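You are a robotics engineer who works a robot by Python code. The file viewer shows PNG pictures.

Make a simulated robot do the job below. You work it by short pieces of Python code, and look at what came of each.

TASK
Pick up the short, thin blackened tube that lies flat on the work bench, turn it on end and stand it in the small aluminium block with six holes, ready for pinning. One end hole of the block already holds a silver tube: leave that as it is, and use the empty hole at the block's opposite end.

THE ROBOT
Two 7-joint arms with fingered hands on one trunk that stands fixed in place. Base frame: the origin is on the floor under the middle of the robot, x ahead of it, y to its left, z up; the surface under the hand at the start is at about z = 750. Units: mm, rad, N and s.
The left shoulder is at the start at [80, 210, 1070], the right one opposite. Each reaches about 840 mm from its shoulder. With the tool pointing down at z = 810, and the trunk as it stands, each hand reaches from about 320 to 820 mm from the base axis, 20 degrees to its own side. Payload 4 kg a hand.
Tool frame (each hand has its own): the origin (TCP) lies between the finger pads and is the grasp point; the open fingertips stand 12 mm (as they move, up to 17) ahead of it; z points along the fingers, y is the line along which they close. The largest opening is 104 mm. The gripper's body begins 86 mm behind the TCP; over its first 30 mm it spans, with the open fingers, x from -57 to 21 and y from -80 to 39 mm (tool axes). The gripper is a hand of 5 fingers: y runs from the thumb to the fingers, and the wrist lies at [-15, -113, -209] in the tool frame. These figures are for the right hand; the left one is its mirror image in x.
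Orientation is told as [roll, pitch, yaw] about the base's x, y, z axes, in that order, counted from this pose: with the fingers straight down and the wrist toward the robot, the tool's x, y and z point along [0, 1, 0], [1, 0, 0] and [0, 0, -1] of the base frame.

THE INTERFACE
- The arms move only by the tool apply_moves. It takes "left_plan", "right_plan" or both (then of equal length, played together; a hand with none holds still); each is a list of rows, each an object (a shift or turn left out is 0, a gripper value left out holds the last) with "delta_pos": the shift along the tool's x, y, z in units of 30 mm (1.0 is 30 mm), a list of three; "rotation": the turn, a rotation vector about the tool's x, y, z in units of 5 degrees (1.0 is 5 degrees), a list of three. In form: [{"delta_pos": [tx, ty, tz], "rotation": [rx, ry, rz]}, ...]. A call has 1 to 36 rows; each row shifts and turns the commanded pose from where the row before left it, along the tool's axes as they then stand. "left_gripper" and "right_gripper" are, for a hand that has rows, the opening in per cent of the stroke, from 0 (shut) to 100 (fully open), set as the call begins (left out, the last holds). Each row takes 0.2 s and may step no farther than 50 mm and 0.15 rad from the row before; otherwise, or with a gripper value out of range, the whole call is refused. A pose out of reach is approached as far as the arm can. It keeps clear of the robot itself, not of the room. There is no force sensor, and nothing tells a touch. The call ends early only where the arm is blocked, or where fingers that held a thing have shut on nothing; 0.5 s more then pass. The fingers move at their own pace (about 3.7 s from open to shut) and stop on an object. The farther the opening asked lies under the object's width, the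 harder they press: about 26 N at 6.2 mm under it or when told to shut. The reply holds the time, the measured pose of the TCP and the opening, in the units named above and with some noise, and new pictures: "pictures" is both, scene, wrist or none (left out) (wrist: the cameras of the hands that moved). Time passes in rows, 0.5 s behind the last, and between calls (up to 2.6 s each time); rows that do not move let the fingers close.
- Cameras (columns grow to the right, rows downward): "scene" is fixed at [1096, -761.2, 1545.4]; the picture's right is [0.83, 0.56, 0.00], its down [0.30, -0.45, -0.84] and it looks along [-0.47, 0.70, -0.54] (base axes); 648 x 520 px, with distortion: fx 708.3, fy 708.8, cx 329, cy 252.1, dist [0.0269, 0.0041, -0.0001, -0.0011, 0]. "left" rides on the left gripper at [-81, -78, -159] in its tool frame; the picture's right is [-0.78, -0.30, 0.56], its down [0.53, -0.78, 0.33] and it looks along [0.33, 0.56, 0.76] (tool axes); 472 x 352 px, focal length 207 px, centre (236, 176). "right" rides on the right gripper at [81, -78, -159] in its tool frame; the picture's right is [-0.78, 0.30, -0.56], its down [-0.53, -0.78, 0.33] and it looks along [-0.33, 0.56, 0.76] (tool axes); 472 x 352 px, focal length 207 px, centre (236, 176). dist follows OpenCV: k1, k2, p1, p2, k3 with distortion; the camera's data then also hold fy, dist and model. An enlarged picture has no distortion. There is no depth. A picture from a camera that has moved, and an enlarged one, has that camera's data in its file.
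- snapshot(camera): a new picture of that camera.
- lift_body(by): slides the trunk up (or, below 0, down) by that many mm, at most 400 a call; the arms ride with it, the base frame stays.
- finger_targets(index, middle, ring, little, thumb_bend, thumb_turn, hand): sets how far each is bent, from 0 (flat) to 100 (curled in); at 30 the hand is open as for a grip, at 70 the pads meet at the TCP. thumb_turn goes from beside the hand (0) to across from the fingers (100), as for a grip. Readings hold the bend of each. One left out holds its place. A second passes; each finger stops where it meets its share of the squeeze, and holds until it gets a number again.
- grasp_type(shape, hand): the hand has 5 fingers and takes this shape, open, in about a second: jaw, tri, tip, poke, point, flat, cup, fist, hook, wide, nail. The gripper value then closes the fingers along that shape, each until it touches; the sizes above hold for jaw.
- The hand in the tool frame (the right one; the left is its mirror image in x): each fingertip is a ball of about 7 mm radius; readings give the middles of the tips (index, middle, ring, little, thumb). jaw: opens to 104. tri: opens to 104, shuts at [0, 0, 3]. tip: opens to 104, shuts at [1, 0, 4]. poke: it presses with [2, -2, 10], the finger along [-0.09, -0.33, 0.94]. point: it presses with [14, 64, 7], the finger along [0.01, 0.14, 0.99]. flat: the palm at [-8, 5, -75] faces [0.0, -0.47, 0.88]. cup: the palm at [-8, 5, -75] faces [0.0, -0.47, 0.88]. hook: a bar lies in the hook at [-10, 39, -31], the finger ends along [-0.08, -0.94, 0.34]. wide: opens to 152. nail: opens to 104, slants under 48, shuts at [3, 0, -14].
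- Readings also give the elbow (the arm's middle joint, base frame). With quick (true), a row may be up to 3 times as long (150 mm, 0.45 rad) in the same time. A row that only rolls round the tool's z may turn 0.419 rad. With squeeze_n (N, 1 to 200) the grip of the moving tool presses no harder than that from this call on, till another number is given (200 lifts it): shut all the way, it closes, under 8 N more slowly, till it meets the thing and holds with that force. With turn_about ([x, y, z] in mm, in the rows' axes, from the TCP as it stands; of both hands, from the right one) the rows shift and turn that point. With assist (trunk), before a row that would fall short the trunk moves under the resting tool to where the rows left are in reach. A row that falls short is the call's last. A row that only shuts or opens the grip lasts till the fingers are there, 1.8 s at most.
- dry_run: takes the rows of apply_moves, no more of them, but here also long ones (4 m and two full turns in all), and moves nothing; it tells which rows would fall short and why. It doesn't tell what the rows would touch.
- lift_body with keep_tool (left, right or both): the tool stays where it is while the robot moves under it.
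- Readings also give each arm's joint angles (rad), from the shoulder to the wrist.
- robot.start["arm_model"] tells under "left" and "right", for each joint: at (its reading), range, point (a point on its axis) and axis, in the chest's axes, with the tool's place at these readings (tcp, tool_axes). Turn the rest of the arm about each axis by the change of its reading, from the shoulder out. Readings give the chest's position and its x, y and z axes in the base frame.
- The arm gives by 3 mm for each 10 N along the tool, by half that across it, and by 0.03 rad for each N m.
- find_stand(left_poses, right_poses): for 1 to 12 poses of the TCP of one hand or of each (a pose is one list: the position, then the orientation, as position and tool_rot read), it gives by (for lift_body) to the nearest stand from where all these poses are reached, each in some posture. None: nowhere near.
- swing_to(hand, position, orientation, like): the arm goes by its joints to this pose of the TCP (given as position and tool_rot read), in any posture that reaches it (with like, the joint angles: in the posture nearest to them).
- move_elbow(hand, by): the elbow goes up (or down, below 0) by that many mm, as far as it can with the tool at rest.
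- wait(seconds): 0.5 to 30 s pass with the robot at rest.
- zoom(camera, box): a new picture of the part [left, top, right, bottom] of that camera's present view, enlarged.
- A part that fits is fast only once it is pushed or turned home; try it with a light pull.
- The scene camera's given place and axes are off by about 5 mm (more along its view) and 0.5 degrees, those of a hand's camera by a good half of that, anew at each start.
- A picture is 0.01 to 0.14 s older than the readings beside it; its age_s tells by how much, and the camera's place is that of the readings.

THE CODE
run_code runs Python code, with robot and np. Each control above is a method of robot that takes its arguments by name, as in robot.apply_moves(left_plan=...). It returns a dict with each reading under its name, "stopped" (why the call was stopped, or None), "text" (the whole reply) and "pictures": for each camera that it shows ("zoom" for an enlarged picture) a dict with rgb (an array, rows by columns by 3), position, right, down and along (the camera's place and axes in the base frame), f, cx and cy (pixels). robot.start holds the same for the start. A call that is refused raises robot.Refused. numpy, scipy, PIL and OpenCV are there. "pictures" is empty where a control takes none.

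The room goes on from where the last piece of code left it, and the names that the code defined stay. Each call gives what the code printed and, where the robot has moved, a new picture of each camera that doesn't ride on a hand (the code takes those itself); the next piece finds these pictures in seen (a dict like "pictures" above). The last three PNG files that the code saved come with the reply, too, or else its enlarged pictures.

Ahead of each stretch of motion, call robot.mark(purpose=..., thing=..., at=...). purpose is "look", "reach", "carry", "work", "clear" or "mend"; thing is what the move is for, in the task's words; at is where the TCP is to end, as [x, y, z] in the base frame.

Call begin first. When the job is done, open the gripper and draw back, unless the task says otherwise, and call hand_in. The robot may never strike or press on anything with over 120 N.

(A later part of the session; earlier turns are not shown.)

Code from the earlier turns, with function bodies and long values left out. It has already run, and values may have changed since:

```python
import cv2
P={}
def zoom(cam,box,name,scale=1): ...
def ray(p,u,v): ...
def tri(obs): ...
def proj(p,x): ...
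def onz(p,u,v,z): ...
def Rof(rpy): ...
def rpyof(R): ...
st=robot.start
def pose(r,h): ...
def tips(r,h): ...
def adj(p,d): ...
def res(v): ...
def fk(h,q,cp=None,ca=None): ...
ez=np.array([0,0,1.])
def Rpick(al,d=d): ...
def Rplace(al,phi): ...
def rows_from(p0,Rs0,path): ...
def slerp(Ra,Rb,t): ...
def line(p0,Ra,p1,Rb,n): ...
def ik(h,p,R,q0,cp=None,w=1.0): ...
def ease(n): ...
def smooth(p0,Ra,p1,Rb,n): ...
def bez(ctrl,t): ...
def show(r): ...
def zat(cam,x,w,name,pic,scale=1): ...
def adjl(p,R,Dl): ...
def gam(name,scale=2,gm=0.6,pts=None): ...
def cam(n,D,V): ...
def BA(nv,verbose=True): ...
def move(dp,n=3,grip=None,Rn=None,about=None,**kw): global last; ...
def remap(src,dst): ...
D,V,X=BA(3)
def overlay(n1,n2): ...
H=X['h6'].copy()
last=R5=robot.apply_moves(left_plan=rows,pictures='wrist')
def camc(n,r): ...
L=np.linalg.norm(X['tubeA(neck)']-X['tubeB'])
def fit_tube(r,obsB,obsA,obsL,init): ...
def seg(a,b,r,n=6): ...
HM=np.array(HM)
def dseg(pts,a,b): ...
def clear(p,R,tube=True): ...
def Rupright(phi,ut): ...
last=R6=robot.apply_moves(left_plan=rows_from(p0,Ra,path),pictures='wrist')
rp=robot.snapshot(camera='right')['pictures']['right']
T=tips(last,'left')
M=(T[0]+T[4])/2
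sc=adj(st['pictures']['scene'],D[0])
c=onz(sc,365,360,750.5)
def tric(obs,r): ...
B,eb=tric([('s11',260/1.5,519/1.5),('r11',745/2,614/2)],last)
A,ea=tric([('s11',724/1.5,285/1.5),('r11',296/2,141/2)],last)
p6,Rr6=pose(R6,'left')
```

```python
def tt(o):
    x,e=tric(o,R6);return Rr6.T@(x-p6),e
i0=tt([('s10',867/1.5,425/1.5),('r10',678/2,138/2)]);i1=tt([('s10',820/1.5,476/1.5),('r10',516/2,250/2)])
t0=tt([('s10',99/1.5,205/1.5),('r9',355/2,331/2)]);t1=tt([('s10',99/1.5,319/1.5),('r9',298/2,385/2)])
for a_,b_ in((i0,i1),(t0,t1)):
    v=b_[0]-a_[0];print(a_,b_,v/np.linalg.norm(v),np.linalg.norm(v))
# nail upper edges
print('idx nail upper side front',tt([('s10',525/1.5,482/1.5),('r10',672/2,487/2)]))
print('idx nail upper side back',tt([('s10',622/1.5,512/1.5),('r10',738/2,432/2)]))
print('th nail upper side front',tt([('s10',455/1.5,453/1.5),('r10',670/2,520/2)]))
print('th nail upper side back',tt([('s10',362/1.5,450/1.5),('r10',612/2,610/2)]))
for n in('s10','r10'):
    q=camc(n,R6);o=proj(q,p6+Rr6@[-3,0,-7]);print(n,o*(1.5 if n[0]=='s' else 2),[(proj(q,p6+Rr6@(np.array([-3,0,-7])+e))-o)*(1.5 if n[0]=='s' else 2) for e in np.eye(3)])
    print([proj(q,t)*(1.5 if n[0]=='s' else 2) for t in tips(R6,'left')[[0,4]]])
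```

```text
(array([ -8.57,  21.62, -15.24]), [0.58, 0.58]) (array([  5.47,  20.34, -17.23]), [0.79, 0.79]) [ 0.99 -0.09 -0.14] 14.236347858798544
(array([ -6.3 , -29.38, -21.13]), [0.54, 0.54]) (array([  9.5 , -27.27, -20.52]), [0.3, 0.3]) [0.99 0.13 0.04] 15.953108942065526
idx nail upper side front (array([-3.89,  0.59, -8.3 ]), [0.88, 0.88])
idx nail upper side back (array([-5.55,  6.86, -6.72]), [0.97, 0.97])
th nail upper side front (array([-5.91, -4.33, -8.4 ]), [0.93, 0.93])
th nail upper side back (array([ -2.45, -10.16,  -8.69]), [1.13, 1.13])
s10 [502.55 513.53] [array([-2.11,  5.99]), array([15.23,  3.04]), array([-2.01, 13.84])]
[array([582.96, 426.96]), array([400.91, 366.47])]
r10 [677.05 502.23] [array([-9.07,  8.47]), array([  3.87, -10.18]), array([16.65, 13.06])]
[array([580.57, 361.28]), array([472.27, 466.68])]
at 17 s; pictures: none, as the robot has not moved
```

```python
HM=seg((-2,-9,-15),(1,-29,-21),9.5)+seg((1,-29,-21),(0,-44,-52),11)+seg((0,-40,-60),(0,-33,-95),18)+seg((-4,6,-14),(-2,21,-16),9)+seg((-2,21,-16),(-6,36,-33),9.5)+seg((-6,36,-33),(-12,24,-70),10)
HM+=seg((10,22,-29),(10,28,-68),10)+seg((10,22,-29),(9,0,-35.6),9.5)+seg((9,0,-35.6),(8,-4,-54),9)
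HM+=seg((27,20,-35),(29,26,-70),10)+seg((27,20,-35),(25,-2,-43),9.5)+seg((25,-2,-43),(25,-7,-61),9)
HM+=seg((43,14,-44),(48,18,-72),10)+seg((43,14,-44),(38,-3,-50),9)+seg((38,-3,-50),(36,-7,-67),8)
for x in(-6,15,38): HM+=seg((x,14,-75),(x,-42,-115),20)
HM+=seg((15,-64,-143),(15,-95,-185),37)+seg((15,-113,-209),(15,-113,-209),50,1)+seg((-81,-78,-159),(-81,-78,-159),28,1)
HM=np.array(HM)
d=A-B;d[2]=0;d/=np.linalg.norm(d);B[2]=A[2]=750.4
G=B+13*d;Rp=Rpick(0,d)
pc=G-Rp@np.array([-2.6,-0.5,0]);pc[2]=742.7
bt=np.array([-15.6,-1,-9]);at=bt+[L,0,0]
print('pick',pc,clear(pc,Rp,False))
for dz in(0,-50,-80):
  cp=np.array(last['chest position'])+[0,0,dz]
  q,e=ik('left',pc,Rp,np.array(R5['left_joint angles']),cp);print(dz,'pick',q,round(e,1),fk('left',q,cp)[2][[3,5]].ravel())
  for pit in(0,6):
    for phi in(-62,-68,-74):
      Rl=Rplace(pit,phi);pl=H-ez*16-Rl@at
      q,e=ik('left',pl,Rl,np.array(last['left_joint angles']),cp)
      print(dz,pit,phi,pl,[float(x) for x in clear(pl,Rl)],q,round(e,1),fk('left',q,cp)[2][[3,5]].ravel())
```

```text
pick [641.34 -13.15 742.7 ] (np.float64(18.4), 77, np.float64(15.8), np.float64(747.7))
0 pick [ 0.14  1.12 -1.23  1.02  0.7  -1.03  0.54] 0.0 [342.34 265.17 932.1  539.39  38.94 951.83]
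0 0 -62 [807.02  10.16 817.6 ] [9.8, 108.0, 3.2, 752.6] [-0.16  1.04  0.39  0.15  2.04 -0.51 -0.9 ] 0.1 [325.17 162.73 900.93 608.56 141.53 802.74]
0 0 -68 [806.21   9.67 817.6 ] [21.8, 108.0, 5.4, 752.6] [-0.1   1.1   0.27  0.03  2.02 -0.61 -0.82] 6.0 [337.51 179.28 916.16 616.85 160.27 806.57]
0 0 -74 [805.35   9.26 817.6 ] [34.3, 108.0, 7.4, 752.6] [-0.07  1.11  0.19  0.03  1.94 -0.68 -0.69] 17.1 [340.1  188.92 918.93 621.29 176.12 813.25]
0 6 -62 [809.19   6.07 816.41] [6.3, 108.0, 3.7, 766.2] [-0.17  1.    0.26  0.28  1.89 -0.39 -0.67] 0.1 [318.91 162.87 892.16 610.56 137.8  823.49]
0 6 -68 [807.94   5.37 816.41] [18.4, 108.0, 5.6, 766.2] [-0.1   1.12  0.2   0.05  1.94 -0.53 -0.74] 0.1 [340.88 179.18 921.96 624.11 157.13 823.52]
0 6 -74 [806.63   4.81 816.41] [30.9, 108.0, 7.4, 766.2] [-0.07  1.14  0.12  0.03  1.87 -0.62 -0.63] 11.0 [344.38 189.03 926.53 628.51 172.93 829.54]
-50 pick [ 0.15  1.2  -1.19  1.08  0.74 -1.13  0.53] 0.0 [351.48 268.45 902.72 539.39  38.94 951.83]
-50 0 -62 [807.02  10.16 817.6 ] [9.8, 108.0, 3.2, 752.6] [-0.17  0.96  0.18  0.46  1.83 -0.38 -0.44] 0.0 [310.17 165.72 830.3  608.59 141.53 802.73]
-50 0 -68 [806.21   9.67 817.6 ] [21.8, 108.0, 5.4, 752.6] [-0.11  1.03  0.14  0.32  1.85 -0.52 -0.45] 0.0 [325.95 179.1  848.31 622.59 161.05 802.72]
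-50 0 -74 [805.35   9.26 817.6 ] [34.3, 108.0, 7.4, 752.6] [-0.06  1.18  0.14  0.03  1.9  -0.68 -0.58] 0.1 [350.36 191.27 887.82 638.48 178.99 802.76]
-50 6 -62 [809.19   6.07 816.41] [6.3, 108.0, 3.7, 766.2] [-0.11  0.96 -0.09  0.52  1.66 -0.28 -0.11] 0.0 [313.86 185.77 831.2  610.57 137.8  823.49]
-50 6 -68 [807.94   5.37 816.41] [18.4, 108.0, 5.6, 766.2] [-0.09  1.03 -0.04  0.4   1.72 -0.44 -0.23] 0.0 [326.14 188.94 847.09 624.18 157.13 823.48]
-50 6 -74 [806.63   4.81 816.41] [30.9, 108.0, 7.4, 766.2] [-0.06  1.14  0.01  0.19  1.77 -0.59 -0.37] 0.0 [344.15 192.87 875.6  639.72 174.94 823.48]
-80 pick [ 0.15  1.25 -1.17  1.1   0.78 -1.19  0.53] 0.0 [356.93 268.8  886.47 539.39  38.94 951.83]
-80 0 -62 [807.02  10.16 817.6 ] [9.8, 108.0, 3.2, 752.6] [-0.13  0.95  0.01  0.57  1.72 -0.31 -0.16] 0.0 [310.39 179.59 797.85 608.59 141.53 802.73]
-80 0 -68 [806.21   9.67 817.6 ] [21.8, 108.0, 5.4, 752.6] [-0.09  1.01  0.01  0.46  1.76 -0.46 -0.23] 0.0 [323.23 186.89 813.29 622.6  161.05 802.72]
-80 0 -74 [805.35   9.26 817.6 ] [34.3, 108.0, 7.4, 752.6] [-0.06  1.11  0.04  0.27  1.8  -0.62 -0.33] 0.0 [340.43 193.18 838.96 638.56 179.   802.72]
-80 6 -62 [809.19   6.07 816.41] [6.3, 108.0, 3.7, 766.2] [-0.03  0.98 -0.35  0.61  1.51 -0.22  0.28] 0.0 [319.27 210.28 806.53 610.58 137.79 823.48]
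-80 6 -68 [807.94   5.37 816.41] [18.4, 108.0, 5.6, 766.2] [-0.05  1.03 -0.19  0.51  1.62 -0.4   0.02] 0.0 [326.93 201.82 817.15 624.19 157.13 823.47]
-80 6 -74 [806.63   4.81 816.41] [30.9, 108.0, 7.4, 766.2] [-0.04  1.11 -0.1   0.34  1.69 -0.56 -0.15] 0.0 [340.53 200.41 838.5  639.73 174.94 823.47]
at 17 s; pictures: none, as the robot has not moved
```

```python
robot.mark(purpose='mend',thing='blackened tube',at=pc.tolist())
p0,Ra=pose(last,'left');ph=pc+ez*(15+55)
ctrl=[p0,p0+[0,-3,90],np.array([715,-25,925.]),ph+[0,-5,80],ph]
path=[(bez(ctrl,t),slerp(Ra,Rp,t)) for t in ease(17)]
print([float(clear(p,R,False)[0]) for p,R in path]);assert min(clear(p,R,False)[0] for p,R in path)>17
rows=rows_from(p0,Ra,path);print(max(np.radians(np.linalg.norm(x['rotation'])*5) for x in rows))
dr=robot.dry_run(left_plan=rows)['text'];print(dr);assert 'every row' in dr
last=robot.apply_moves(left_plan=rows,left_gripper=15);show(last)
assert np.linalg.norm(pose(last,'left')[0]-ph)<6
last=R7=robot.lift_body(by=-55);show(last)
lp=robot.snapshot(camera='left')['pictures']['left']
T=tips(last,'left');M=(T[0]+T[4])/2
zat('left',M-ez*12,90,'l13',lp);gam('l13')
zat('scene',M,90,'s13',sc,1.5)
```

```text
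[30.6, 38.0, 48.7, 57.3, 64.7, 71.2, 68.7, 65.2, 60.6, 53.1, 45.8, 38.8, 32.3, 27.2, 24.5, 23.9, 23.6]
0.1183375824018719
every row is in reach
left fingertips at the last pose, as now bent (base frame): [[643.0, -18.0, 827.0], [640.0, -4.0, 866.0], [644.0, 13.0, 874.0], [646.0, 24.0, 880.0], [633.0, -12.0, 829.0]]
stopped None
time 21.3
left_position [640.6, -12.8, 814.0]
left_tool_rot [-0.003, -0.003, -0.342]
left_finger_gap 15.6
left_bend [73.0, 93.0, 95.0, 96.0, 50.0, 100.0]
left_fingertips [[-2.9, 15.9, -13.8], [8.9, -3.6, -47.0], [24.9, -6.9, -56.2], [35.9, -8.0, -60.7], [-1.8, -15.2, -15.2]]
left_joint angles [0.159, 1.234, -1.18, 1.115, 0.77, -1.178, 0.539]
left_elbow [351.7, 274.5, 962.2]
chest position [3.5, -0.0, 1068.3]
right_position [555.0, -269.1, 1060.7]
tips base [[654.58 -20.81 827.86]
 [625.65  -9.34 829.16]]
stopped None
time 22.5
left_position [640.7, -12.3, 759.1]
left_tool_rot [-0.003, -0.005, -0.342]
left_finger_gap 15.6
left_bend [73.0, 93.0, 95.0, 96.0, 50.0, 100.0]
left_fingertips [[-2.9, 15.9, -13.8], [8.9, -3.6, -47.0], [24.9, -6.9, -56.2], [35.9, -8.0, -60.7], [-1.8, -15.2, -15.2]]
left_joint angles [0.157, 1.234, -1.18, 1.114, 0.768, -1.176, 0.539]
left_elbow [351.9, 272.6, 908.9]
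chest position [2.4, -1.6, 1013.7]
right_position [555.4, -268.5, 1007.2]
tips base [[654.66 -20.3  772.99]
 [625.72  -8.83 774.23]]
l13 (352, 472, 3) 1086.2 220.3 -15.4
s13 (520, 648, 3) 5102.6 115.0 -473.5
at 23 s; pictures: scene, l13.png, s13.png
```

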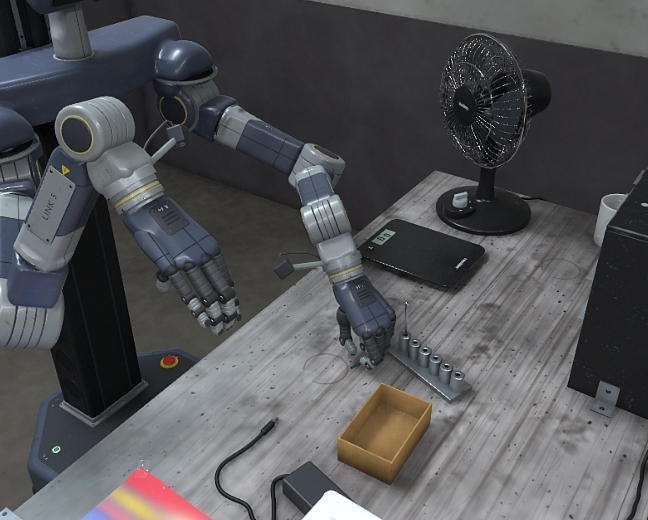

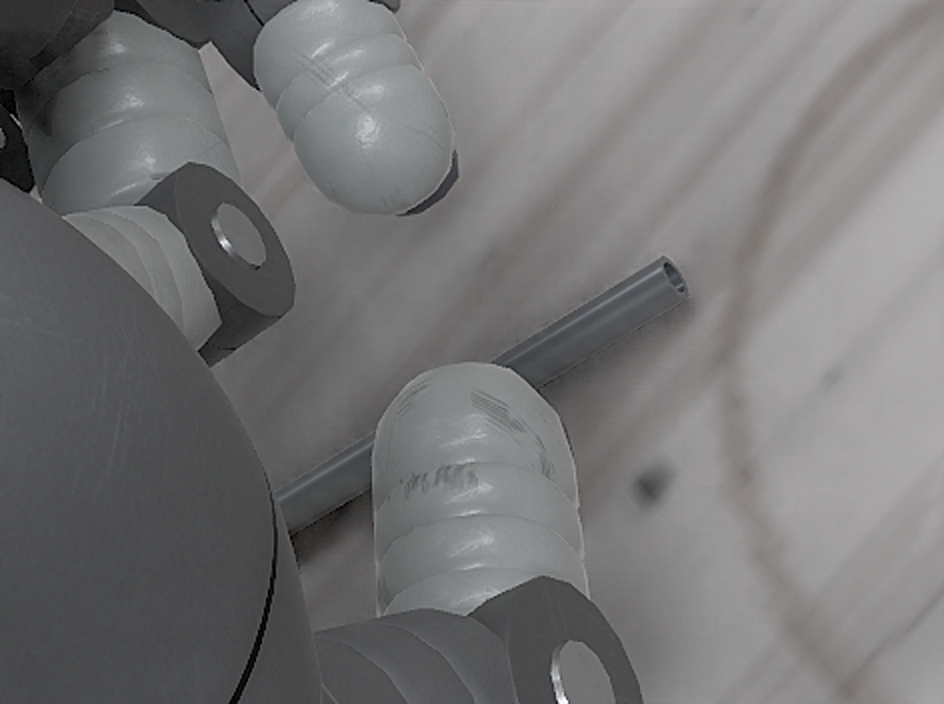

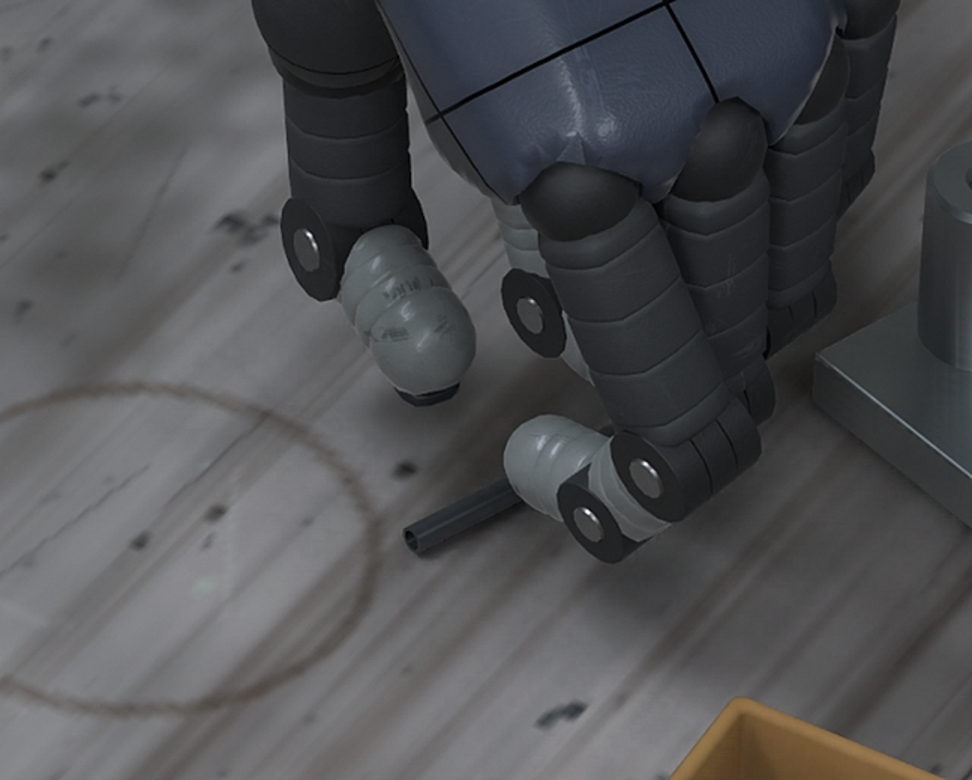

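```python
o={}
for nme,ob in {'th':[('s13',424/1.5,345/1.5),('l13',473/2,460/2)],'ix':[('s13',548/1.5,459/1.5),('l13',374/2,134/2)],'B':[('s13',412/1.5,541/1.5),('l13',676/2,278/2)],'spot':[('s13',404/1.5,468/1.5),('l13',651/2,484/2)]}.items():
    x,e=tric(ob,R7);o[nme]=x;p7,Rr7=pose(R7,'left');print(nme,x,Rr7.T@(x-p7),e)
print(Rr7.T@(onz(camc('l13',R7),285/2,511/2,o['B'][2])-p7))
q=camc('s13',R7)
for dz in(7,8,9,10,11): print(dz,proj(q,o['th']+Rr7@[0,4,dz])*1.5)
```

```text
th [625.88  -9.08 770.97] [ -1.97 -14.98 -11.94] [0.2, 0.2]
ix [655.24 -20.35 771.02] [ -2.74  16.45 -11.83] [0.12, 0.12]
B [635.61 -26.91 749.23] [-15.44   0.06   9.92] [0.07, 0.07]
spot [624.83 -12.43 747.8 ] [ -5.42 -14.96  11.24] [0.1, 0.1]
[31.24  0.3   9.78]
7 [439.99 392.99]
8 [439.86 397.96]
9 [439.73 402.92]
10 [439.6  407.88]
11 [439.47 412.83]
at 23 s; pictures: none, as the robot has not moved
```

```python
R8=move([0,0,-17.2],4)
T=tips(last,'left');M=(T[0]+T[4])/2
zat('left',M-ez*6,80,'l14',last['pictures']['left']);gam('l14')
zat('scene',M,70,'s14',sc);gam('s14',1.5,0.7);overlay('l13','l14')
```

```text
aim [640.7 -12.3 741.9]
stopped None
time 23.6
left_position [642.4, -13.5, 743.6]
left_tool_rot [-0.003, -0.005, -0.342]
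left_finger_gap 16.2
left_bend [73.0, 93.0, 95.0, 96.0, 50.0, 100.0]
left_fingertips [[-2.5, 15.6, -13.5], [8.9, -3.6, -47.0], [24.9, -6.9, -56.2], [35.9, -8.0, -60.7], [-1.8, -15.2, -15.2]]
left_joint angles [0.152, 1.204, -1.189, 1.098, 0.747, -1.145, 0.539]
left_elbow [351.8, 269.9, 899.3]
chest position [2.2, -1.7, 1013.8]
right_position [555.4, -268.7, 1006.9]
tips base [[656.21 -21.03 757.19]
 [627.42 -10.03 758.73]]
l14 (352, 472, 3) 1215.1 247.7 -29.3
s14 (520, 648, 3) 6564.0 55.1 -748.3
at 24 s; pictures: scene, l14.png, s14.png, ov.png
```

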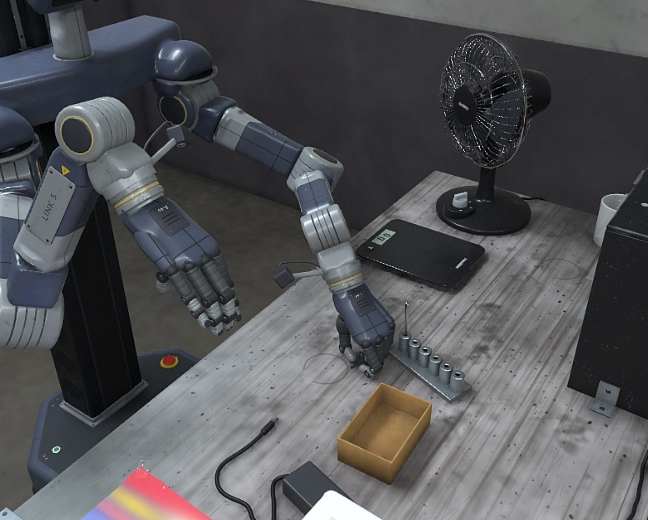

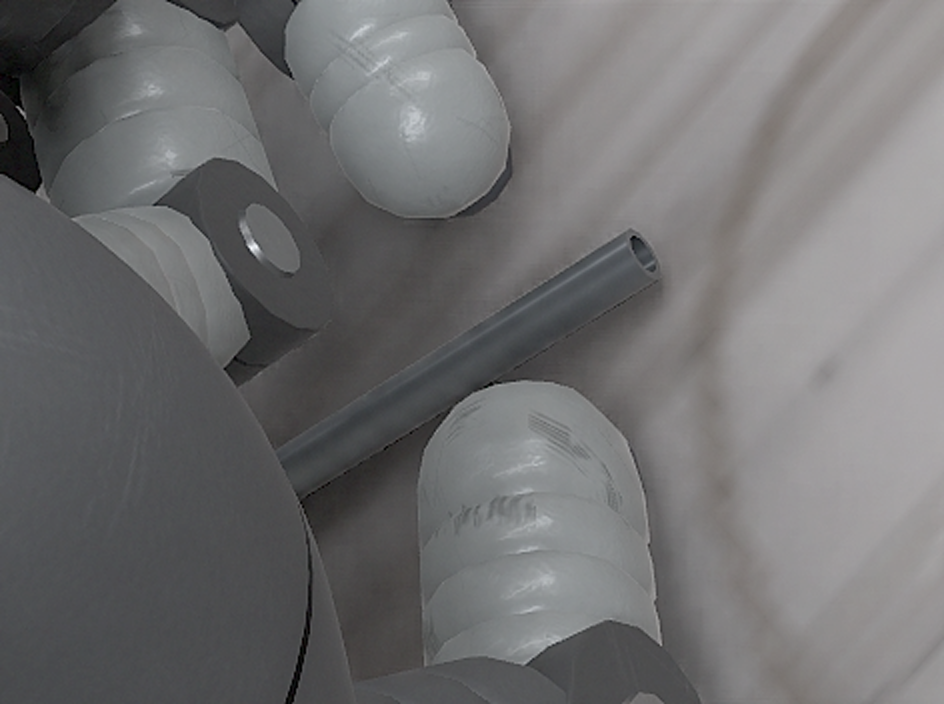

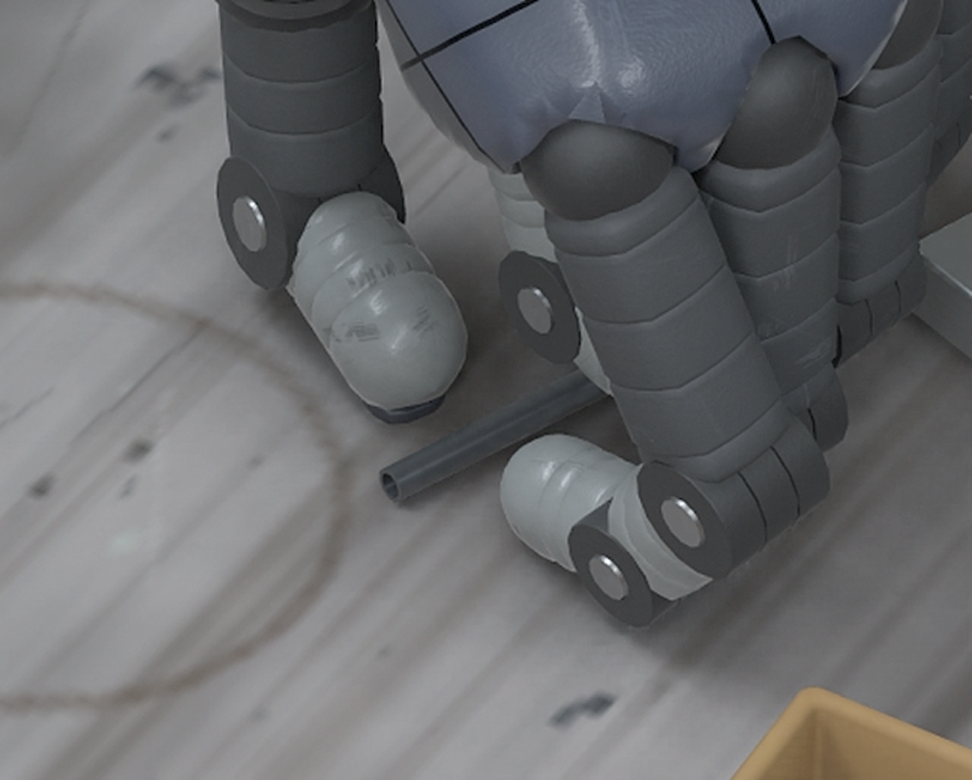

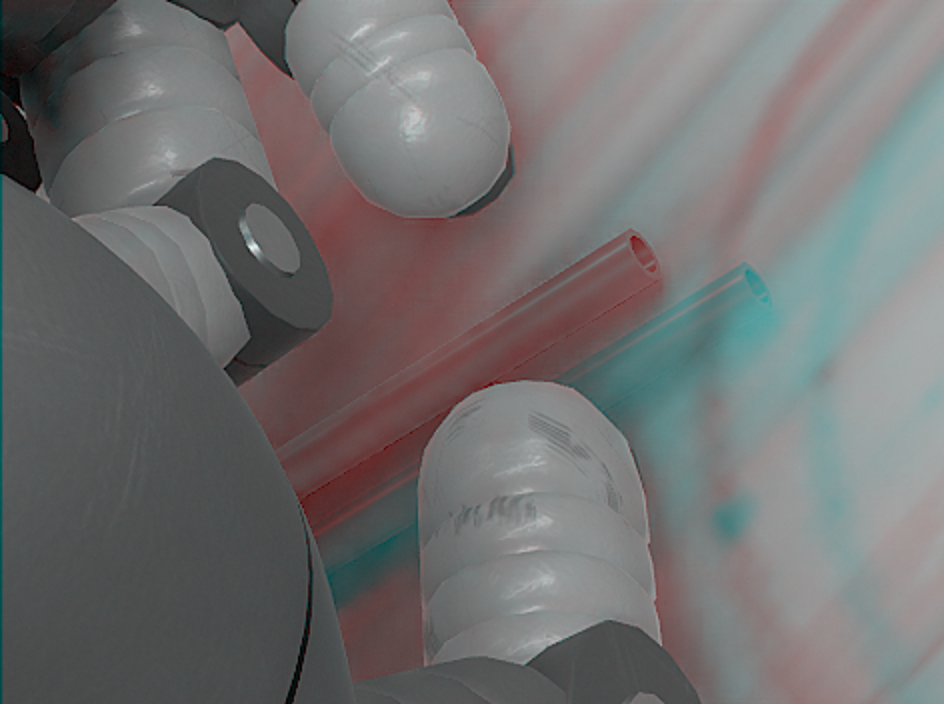

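```python
p8,Rr8=pose(R8,'left')
for nme,ob in {'th':[('s14',400/1.5,344/1.5),('l14',529/2,489/2)],'ix':[('s14',557/1.5,491/1.5),('l14',420/2,129/2)],'B':[('s14',391/1.5,487/1.5),('l14',644/2,252/2)],'mid':[('s14',535/1.5,310/1.5),('l14',270/2,240/2)]}.items():
    x,e=tric(ob,R8);print(nme,x,Rr8.T@(x-p8),e)
x,e=tric([('s13',530/1.5,315/1.5),('l13',238/2,236/2)],R7);print('mid before',x,Rr7.T@(x-p7),e)
a=remap('l13','l14').mean(2).astype(np.float32);b=P['l14']['rgb'].mean(2).astype(np.float32)
def shift(a,b,box):
    l,t,r_,bo=box;W=np.eye(2,3,dtype=np.float32)
    cc,W=cv2.findTransformECC(a[t:bo,l:r_].copy(),b[t:bo,l:r_].copy(),W,cv2.MOTION_TRANSLATION);return W[:,2],cc
print('index',shift(a,b,(175,10,235,90)),'thumb',shift(a,b,(225,205,305,300)),'mid',shift(a,b,(40,80,150,150)))
```

```text
th [626.3  -10.5  755.06] [ -2.61 -16.12 -11.53] [0.21, 0.21]
ix [655.33 -21.56 754.88] [ -3.29  14.94 -11.19] [0.12, 0.12]
B [635.7  -26.98 749.36] [-14.96  -1.77  -5.73] [0.08, 0.08]
mid [645.93 -12.36 771.57] [  2.17   3.09 -27.96] [0.1, 0.1]
mid before [645.58 -10.94 787.92] [  2.83   4.28 -28.81] [0.12, 0.12]
index (array([-0.77,  0.53], dtype=float32), 0.9898783784322503) thumb (array([-0.23, -0.1 ], dtype=float32), 0.9825883966371554) mid (array([ 0.03, -0.01], dtype=float32), 0.9534765540568421)
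at 24 s; pictures: none, as the robot has not moved
```

```python
p0,Ra=pose(last,'left')
rows=rows_from(p0,Ra,[(p0-ez*0.7,Ra)]*7)
last=R9=robot.apply_moves(left_plan=rows,left_gripper=0,squeeze_n=5,pictures='wrist');show(last)
T=tips(last,'left');M=(T[0]+T[4])/2
zat('left',M-ez*4,70,'l15',last['pictures']['left']);gam('l15')
zat('scene',M,60,'s15',sc);gam('s15',1.5,0.7)
```

```text
stopped None
time 26.1
left_position [642.8, -12.6, 743.0]
left_tool_rot [-0.004, -0.008, -0.342]
left_finger_gap 0.4
left_bend [76.0, 99.0, 100.0, 100.0, 50.0, 100.0]
left_fingertips [[-5.7, 4.7, -13.7], [9.0, -3.2, -56.2], [25.0, -6.1, -64.3], [36.0, -5.6, -69.5], [-3.1, -10.0, -15.2]]
left_joint angles [0.154, 1.203, -1.187, 1.098, 0.745, -1.141, 0.539]
left_elbow [351.9, 271.1, 899.3]
chest position [2.3, -1.7, 1013.7]
right_position [555.6, -268.7, 1006.7]
tips base [[645.23 -19.46 756.76]
 [632.25 -12.07 758.13]]
l15 (352, 472, 3) 1396.6 229.3 -66.7
s15 (520, 648, 3) 7650.4 21.3 -914.7
at 26 s; pictures: scene, l15.png, s15.png
```

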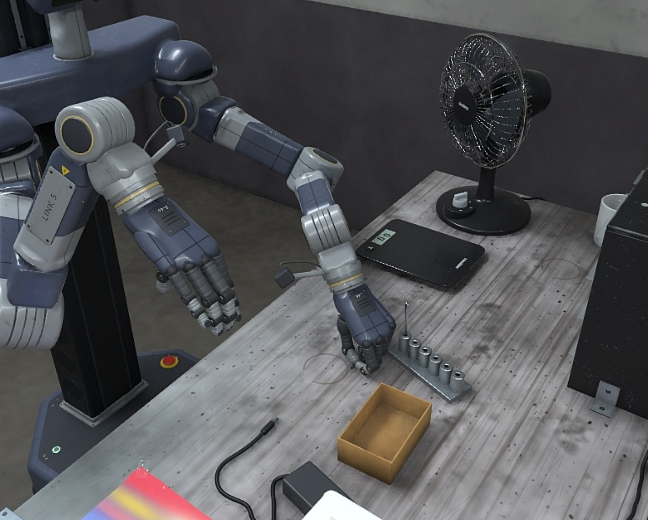

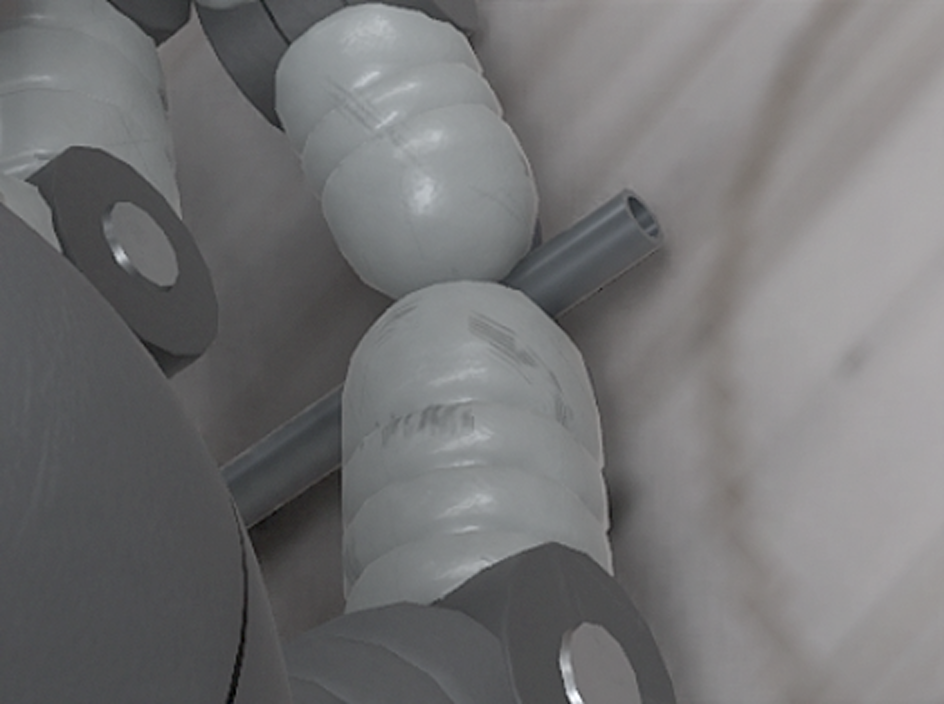

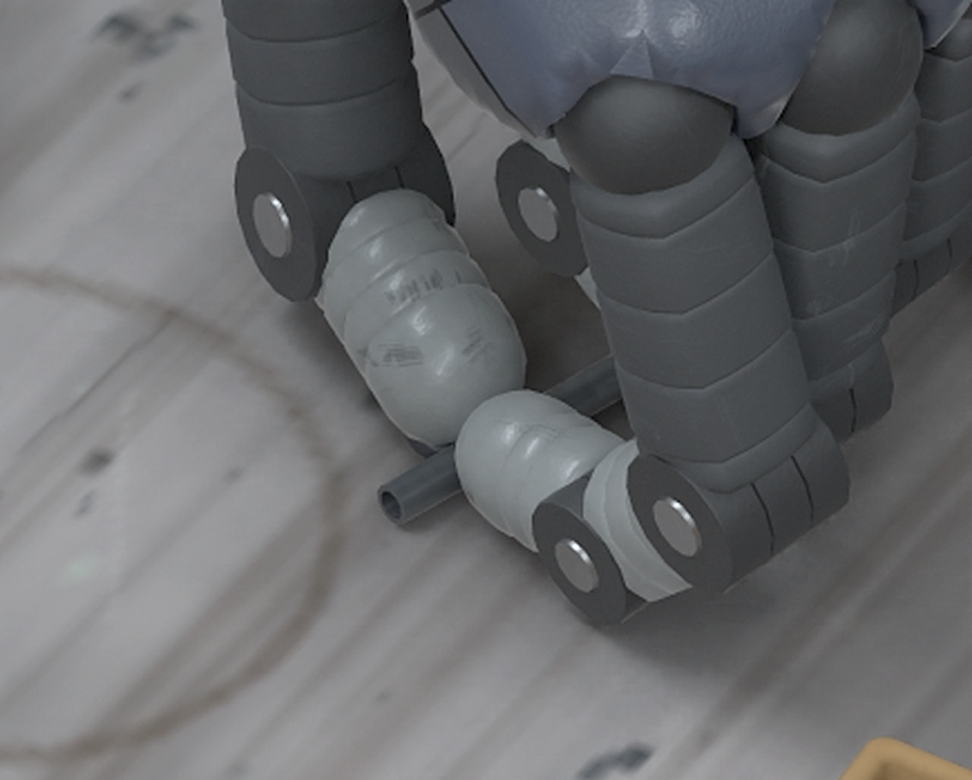

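```python
def rep(r,dd):
    p,R=pose(r,'left');out={}
    for nme,ob in dd.items():
        x,e=tric(ob,r);out[nme]=x;print(nme,x,R.T@(x-p),e)
    return out
rep(R9,{'th':[('s15',447/1.5,367/1.5),('l15',470/2,404/2)],'ix':[('s15',522/1.5,456/1.5),('l15',428/2,207/2)],'B':[('s15',391/1.5,505/1.5),('l15',643/2,215/2)]})
robot.mark(purpose='carry',thing='blackened tube',at=(H+ez*28).tolist())
p0,Ra=pose(last,'left')
rows=rows_from(p0,Ra,[(p0+ez*h,Ra) for h in(4,11,19,25)])
last=R10=robot.apply_moves(left_plan=rows,pictures='wrist');show(last)
T=tips(last,'left');M=(T[0]+T[4])/2
zat('left',M-ez*4,70,'l16',last['pictures']['left']);gam('l16')
zat('scene',M,60,'s16',sc);gam('s16',1.5,0.7);overlay('l15','l16')
```

```text
th [632.77 -11.68 755.35] [ -2.55  -9.66 -12.42] [0.44, 0.44]
ix [645.83 -17.77 754.59] [ -3.9    4.68 -11.53] [0.55, 0.55]
B [635.95 -26.98 749.58] [-15.88  -1.58  -6.53] [0.39, 0.39]
stopped None
time 27.2
left_position [641.8, -12.9, 766.7]
left_tool_rot [-0.002, -0.003, -0.344]
left_finger_gap 0.0
left_bend [76.0, 99.0, 100.0, 100.0, 50.0, 100.0]
left_fingertips [[-5.7, 4.7, -13.7], [9.0, -3.2, -56.2], [25.0, -6.1, -64.3], [36.0, -5.6, -69.5], [-3.1, -10.0, -15.2]]
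left_joint angles [0.154, 1.239, -1.161, 1.115, 0.766, -1.196, 0.532]
left_elbow [355.7, 270.9, 906.6]
chest position [2.6, -1.7, 1013.7]
right_position [555.7, -268.7, 1006.7]
tips base [[644.27 -19.81 780.43]
 [631.31 -12.4  781.88]]
l16 (352, 472, 3) 1396.6 236.0 -53.3
s16 (520, 648, 3) 7650.4 32.1 -796.3
at 27 s; pictures: scene, l16.png, s16.png, ov.png
```

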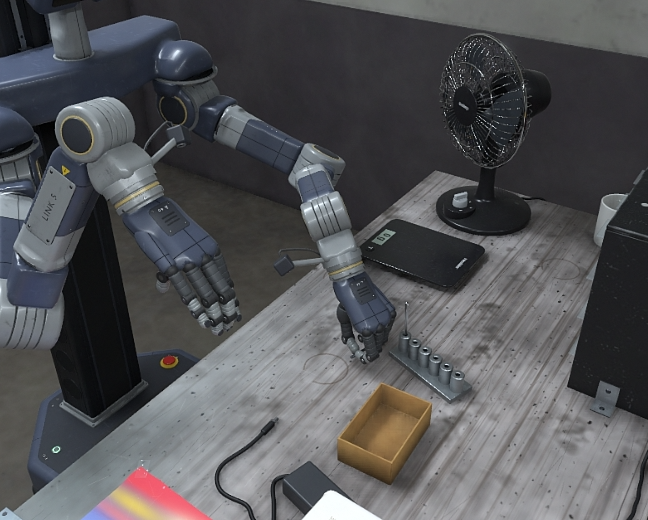

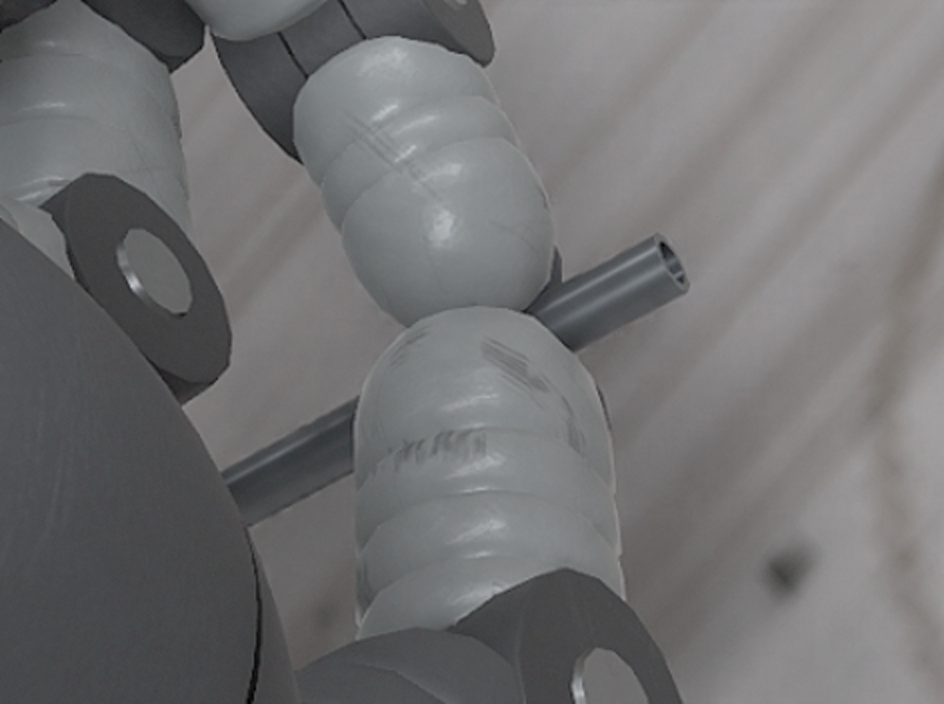

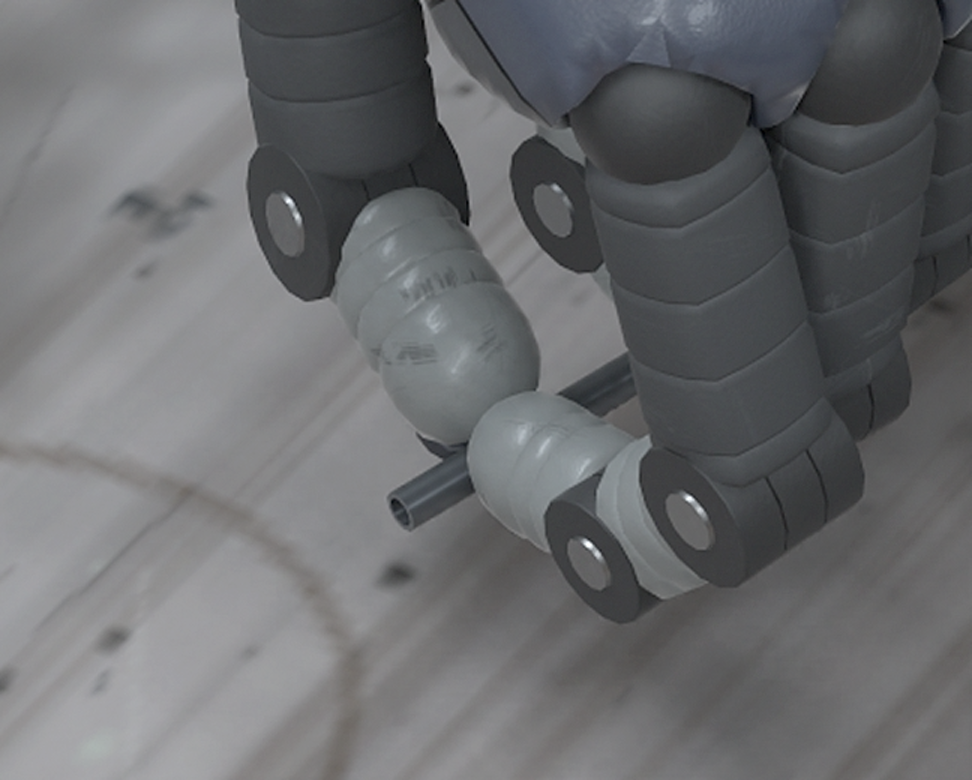

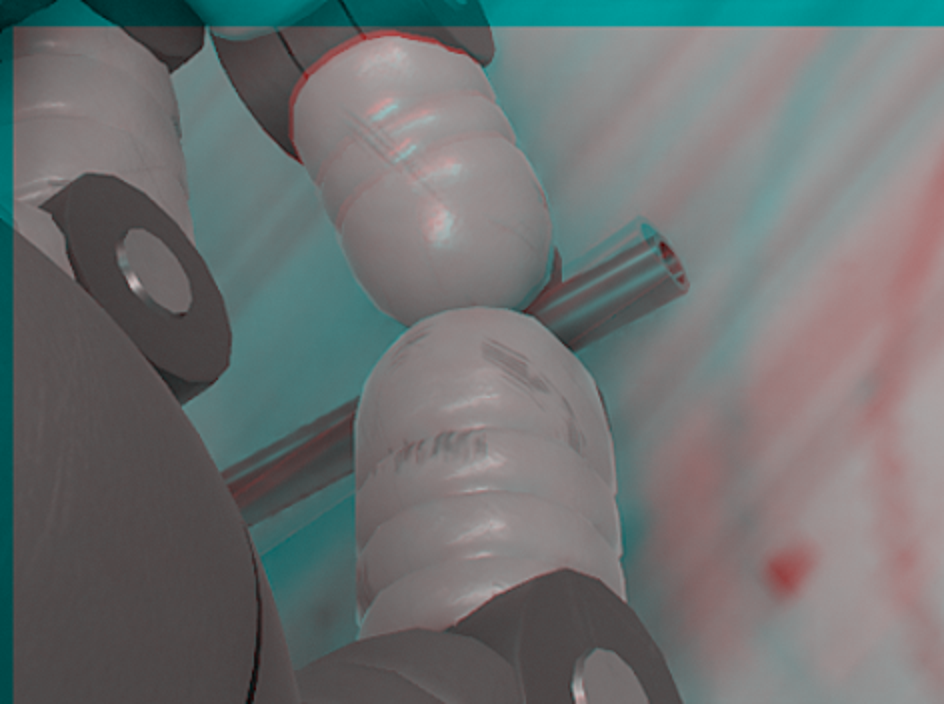

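```python
o=rep(R10,{'th':[('s16',461/1.5,366/1.5),('l16',483/2,431/2)],'ix':[('s16',535/1.5,458/1.5),('l16',445/2,238/2)],'B':[('s16',401/1.5,513/1.5),('l16',673/2,261/2)]})
b,a=fit_tube(R10,[('s16',401/1.5,513/1.5),('l16',673/2,261/2)],[],[('l16',236/2,497/2),('l16',345/2,438/2),('s16',620/1.5,381/1.5)],(o['B'],o['B']+d*60))
p0,Ra=pose(R10,'left');bt=Ra.T@(b-p0);at=Ra.T@(a-p0);ut=(at-bt)/L;print(bt,at,ut)
zat('left',M-ez*4,70,'l17',last['pictures']['left']);overlay('l16','l17')
s_=robot.snapshot(camera='right');rp=s_['pictures']['right'];print(s_['text'])
zat('right',M+d*12,60,'r17',rp);gam('r17')
zat('scene',M-ez*4,42,'s17',sc);gam('s17',1.5,0.6)
```

```text
th [631.22 -10.87 777.82] [ -1.67 -10.61 -11.15] [0.23, 0.23]
ix [644.12 -16.91 776.51] [-3.01  3.57 -9.79] [0.4, 0.4]
B [633.66 -25.69 770.1 ] [-14.79  -3.34  -3.38] [0.13, 0.13]
res [ 0.    0.1  -0.07  0.12 -0.03  0.01 -0.01 -0.  ]
[-14.78  -3.34  -3.36] [ 45.2   -3.25 -10.46] [ 0.99  0.   -0.12]
l17 (352, 472, 3) 1396.6 236.0 -53.3
taken
r17 (352, 472, 3) 1620.1 1769.2 680.5
s17 (520, 648, 3) 10849.3 -89.9 -1268.9
at 27 s; pictures: ov.png, r17.png, s17.png
```

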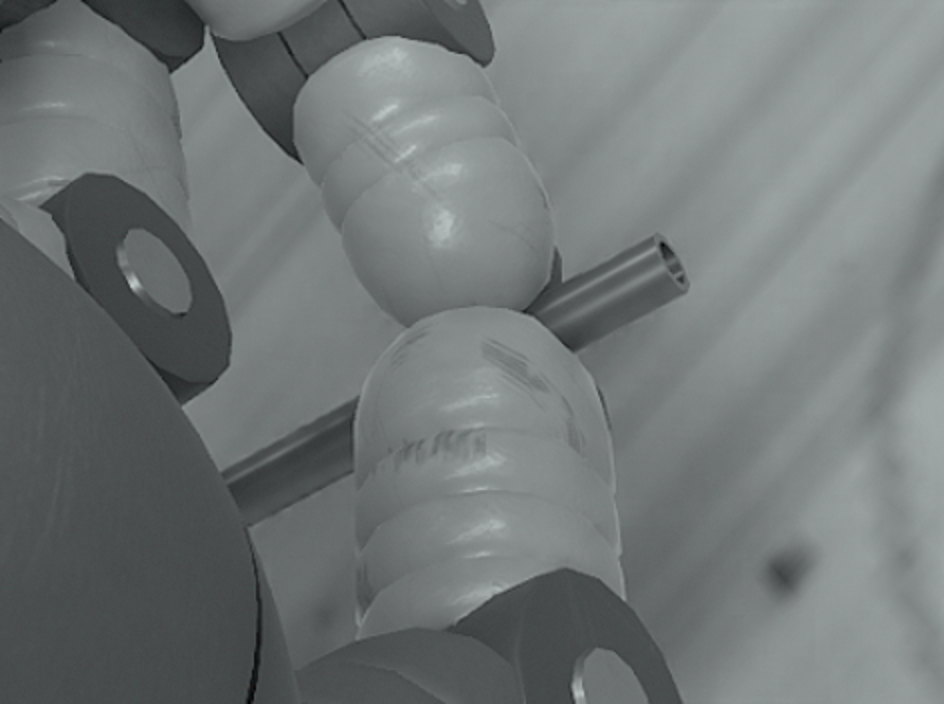

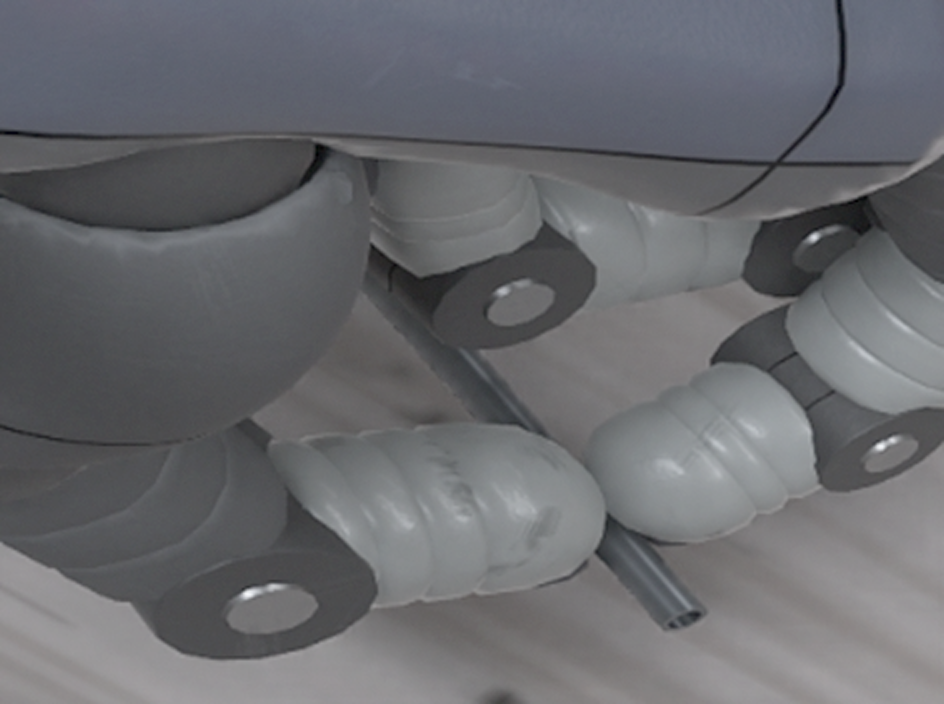

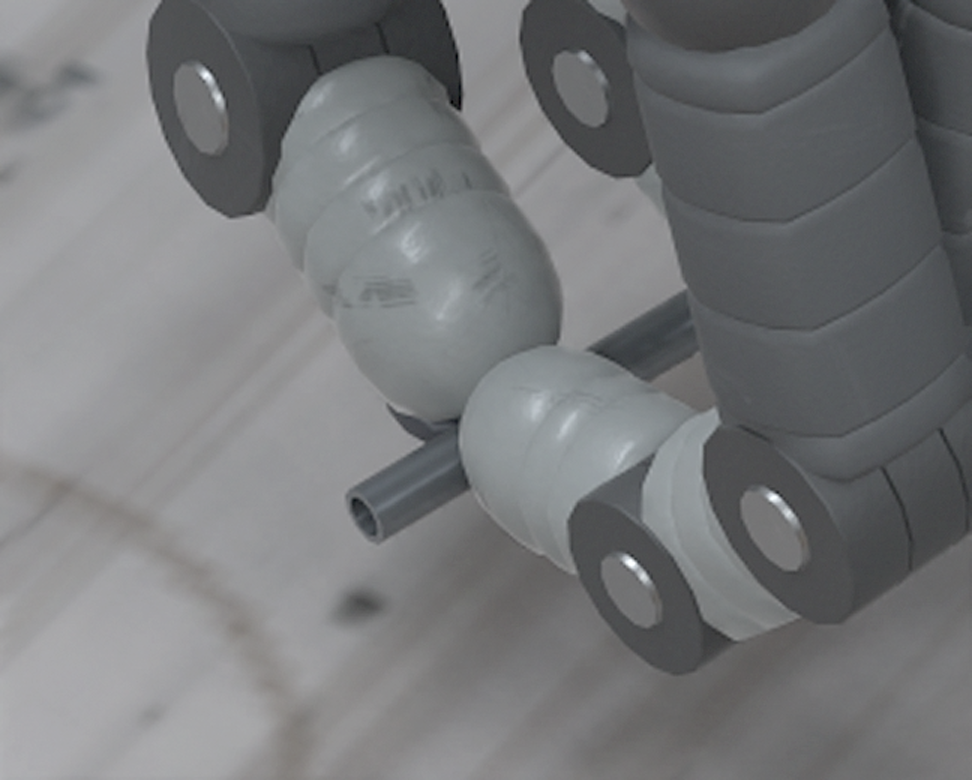

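```python
last=robot.wait(seconds=1.5)
zoom('left',[201,184,271,236],'l18');overlay('l16','l18')
print(last['left_finger_gap'],last['left_position'])
phi=-68
Rl=Rplace(1,phi);H[2]=788.6
pl=H+ez*9-Rl@at
p0,Ra=pose(last,'left')
ctrl=[p0,p0+[-3,-12,135],np.array([705,-30,950.]),pl+[0,-3,90],pl]
path=[(bez(ctrl,t),slerp(Ra,Rl,np.clip(t/0.97,0,1))) for t in ease(28)]
q=np.array(last['left_joint angles']);cp=last['chest position']
for p,R in path+[(pl-ez*25,Rl)]:
    q,e=ik('left',p,R,q,cp);print(p,[float(x) for x in clear(p,R)],q,round(e,1))
rows=rows_from(p0,Ra,path)
print(max(np.linalg.norm(x['delta_pos'])*30 for x in rows),max(np.radians(np.linalg.norm(x['rotation'])*5) for x in rows))
print(robot.dry_run(left_plan=rows_from(p0,Ra,path+[(pl-ez*28,Rl)]))['text'])
```

```text
l18 (352, 472, 3) 1396.6 236.0 -53.3
0.0 [641.6, -13.3, 766.7]
[641.56 -13.48 768.71] [18.1, 77.0, 27.2, 769.9] [ 0.15  1.24 -1.15  1.1   0.78 -1.19  0.52] 0.0
[641.51 -13.99 774.46] [17.4, 77.0, 30.5, 775.8] [ 0.16  1.25 -1.14  1.11  0.78 -1.19  0.53] 0.0
[641.64 -14.79 783.44] [16.2, 77.0, 36.1, 785.2] [ 0.16  1.25 -1.13  1.12  0.79 -1.2   0.54] 0.0
[642.19 -15.8  795.03] [15.8, 77.0, 43.8, 797.2] [ 0.17  1.26 -1.11  1.13  0.81 -1.2   0.55] 0.0
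[643.46 -16.96 808.56] [17.0, 75.0, 53.2, 810.6] [ 0.18  1.26 -1.08  1.15  0.82 -1.2   0.57] 0.0
[645.76 -18.16 823.34] [18.9, 73.0, 63.6, 822.8] [ 0.2   1.27 -1.05  1.16  0.84 -1.19  0.59] 0.0
[649.34 -19.29 838.68] [21.4, 72.0, 74.3, 835.3] [ 0.2   1.27 -1.02  1.16  0.86 -1.18  0.61] 0.0
[654.43 -20.23 853.92] [26.3, 72.0, 84.8, 847.5] [ 0.21  1.28 -0.98  1.16  0.88 -1.17  0.64] 0.0
[661.16 -20.87 868.47] [31.6, 121.0, 94.4, 858.7] [ 0.22  1.28 -0.95  1.15  0.9  -1.14  0.66] 0.0
[669.56 -21.08 881.8 ] [32.0, 121.0, 102.5, 868.4] [ 0.22  1.27 -0.91  1.14  0.92 -1.11  0.68] 0.0
[679.57 -20.79 893.46] [34.7, 121.0, 108.7, 876.5] [ 0.22  1.27 -0.88  1.12  0.94 -1.07  0.69] 0.0
[691.01 -19.93 903.11] [39.0, 121.0, 112.9, 882.5] [ 0.22  1.26 -0.84  1.09  0.95 -1.02  0.71] 0.0
[703.61 -18.5  910.47] [44.3, 121.0, 114.7, 886.2] [ 0.22  1.24 -0.81  1.06  0.98 -0.96  0.72] 0.0
[716.98 -16.52 915.41] [50.5, 121.0, 114.2, 887.7] [ 0.21  1.23 -0.77  1.02  1.   -0.9   0.72] 0.0
[730.7  -14.08 917.85] [57.3, 121.0, 111.5, 886.8] [ 0.2   1.21 -0.74  0.97  1.03 -0.83  0.71] 0.0
[744.3  -11.27 917.83] [63.0, 83.0, 106.6, 883.8] [ 0.19  1.19 -0.7   0.92  1.07 -0.76  0.7 ] 0.0
[757.31  -8.25 915.48] [63.9, 105.0, 99.9, 878.7] [ 0.17  1.17 -0.66  0.87  1.11 -0.69  0.67] 0.0
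[769.3   -5.18 911.02] [57.4, 106.0, 91.6, 871.8] [ 0.15  1.15 -0.62  0.81  1.17 -0.62  0.62] 0.0
[779.89  -2.22 904.74] [50.1, 107.0, 82.1, 863.5] [ 0.13  1.13 -0.58  0.76  1.25 -0.56  0.55] 0.0
[788.83   0.5  897.03] [43.3, 107.0, 71.8, 854.0] [ 0.1   1.11 -0.52  0.7   1.34 -0.51  0.46] 0.0
[795.98   2.84 888.31] [37.7, 108.0, 61.1, 843.9] [ 0.07  1.09 -0.45  0.65  1.44 -0.47  0.35] 0.0
[801.34   4.75 879.08] [29.6, 108.0, 50.4, 833.5] [ 0.03  1.07 -0.37  0.6   1.54 -0.44  0.22] 0.0
[805.04   6.2  869.87] [24.4, 108.0, 40.5, 819.9] [-0.    1.05 -0.29  0.55  1.64 -0.43  0.09] 0.0
[807.32   7.21 861.22] [22.0, 108.0, 31.7, 806.3] [-0.03  1.04 -0.2   0.51  1.72 -0.42 -0.04] 0.0
[808.52   7.85 853.67] [20.6, 108.0, 24.6, 792.8] [-0.06  1.03 -0.13  0.48  1.79 -0.43 -0.14] 0.0
[809.01   8.21 847.76] [20.9, 108.0, 20.5, 786.4] [-0.06  1.03 -0.1   0.45  1.82 -0.44 -0.19] 0.0
[809.13   8.38 843.95] [21.1, 108.0, 18.0, 782.6] [-0.07  1.03 -0.09  0.43  1.83 -0.44 -0.22] 0.0
[809.14   8.42 842.61] [21.1, 108.0, 17.2, 781.3] [-0.07  1.04 -0.08  0.43  1.84 -0.45 -0.23] 0.0
[809.14   8.42 817.61] [21.1, 108.0, 5.9, 756.3] [-0.09  1.05  0.01  0.32  1.92 -0.49 -0.42] 0.0
16.09690497035574 0.09264964749869384
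every row is in reach
left fingertips at the last pose, as now bent (base frame): [[809.0, 24.0, 819.0], [785.0, 60.0, 806.0], [780.0, 67.0, 790.0], [778.0, 71.0, 779.0], [794.0, 19.0, 817.0]]
at 29 s; pictures: scene, l18.png, ov.png
```

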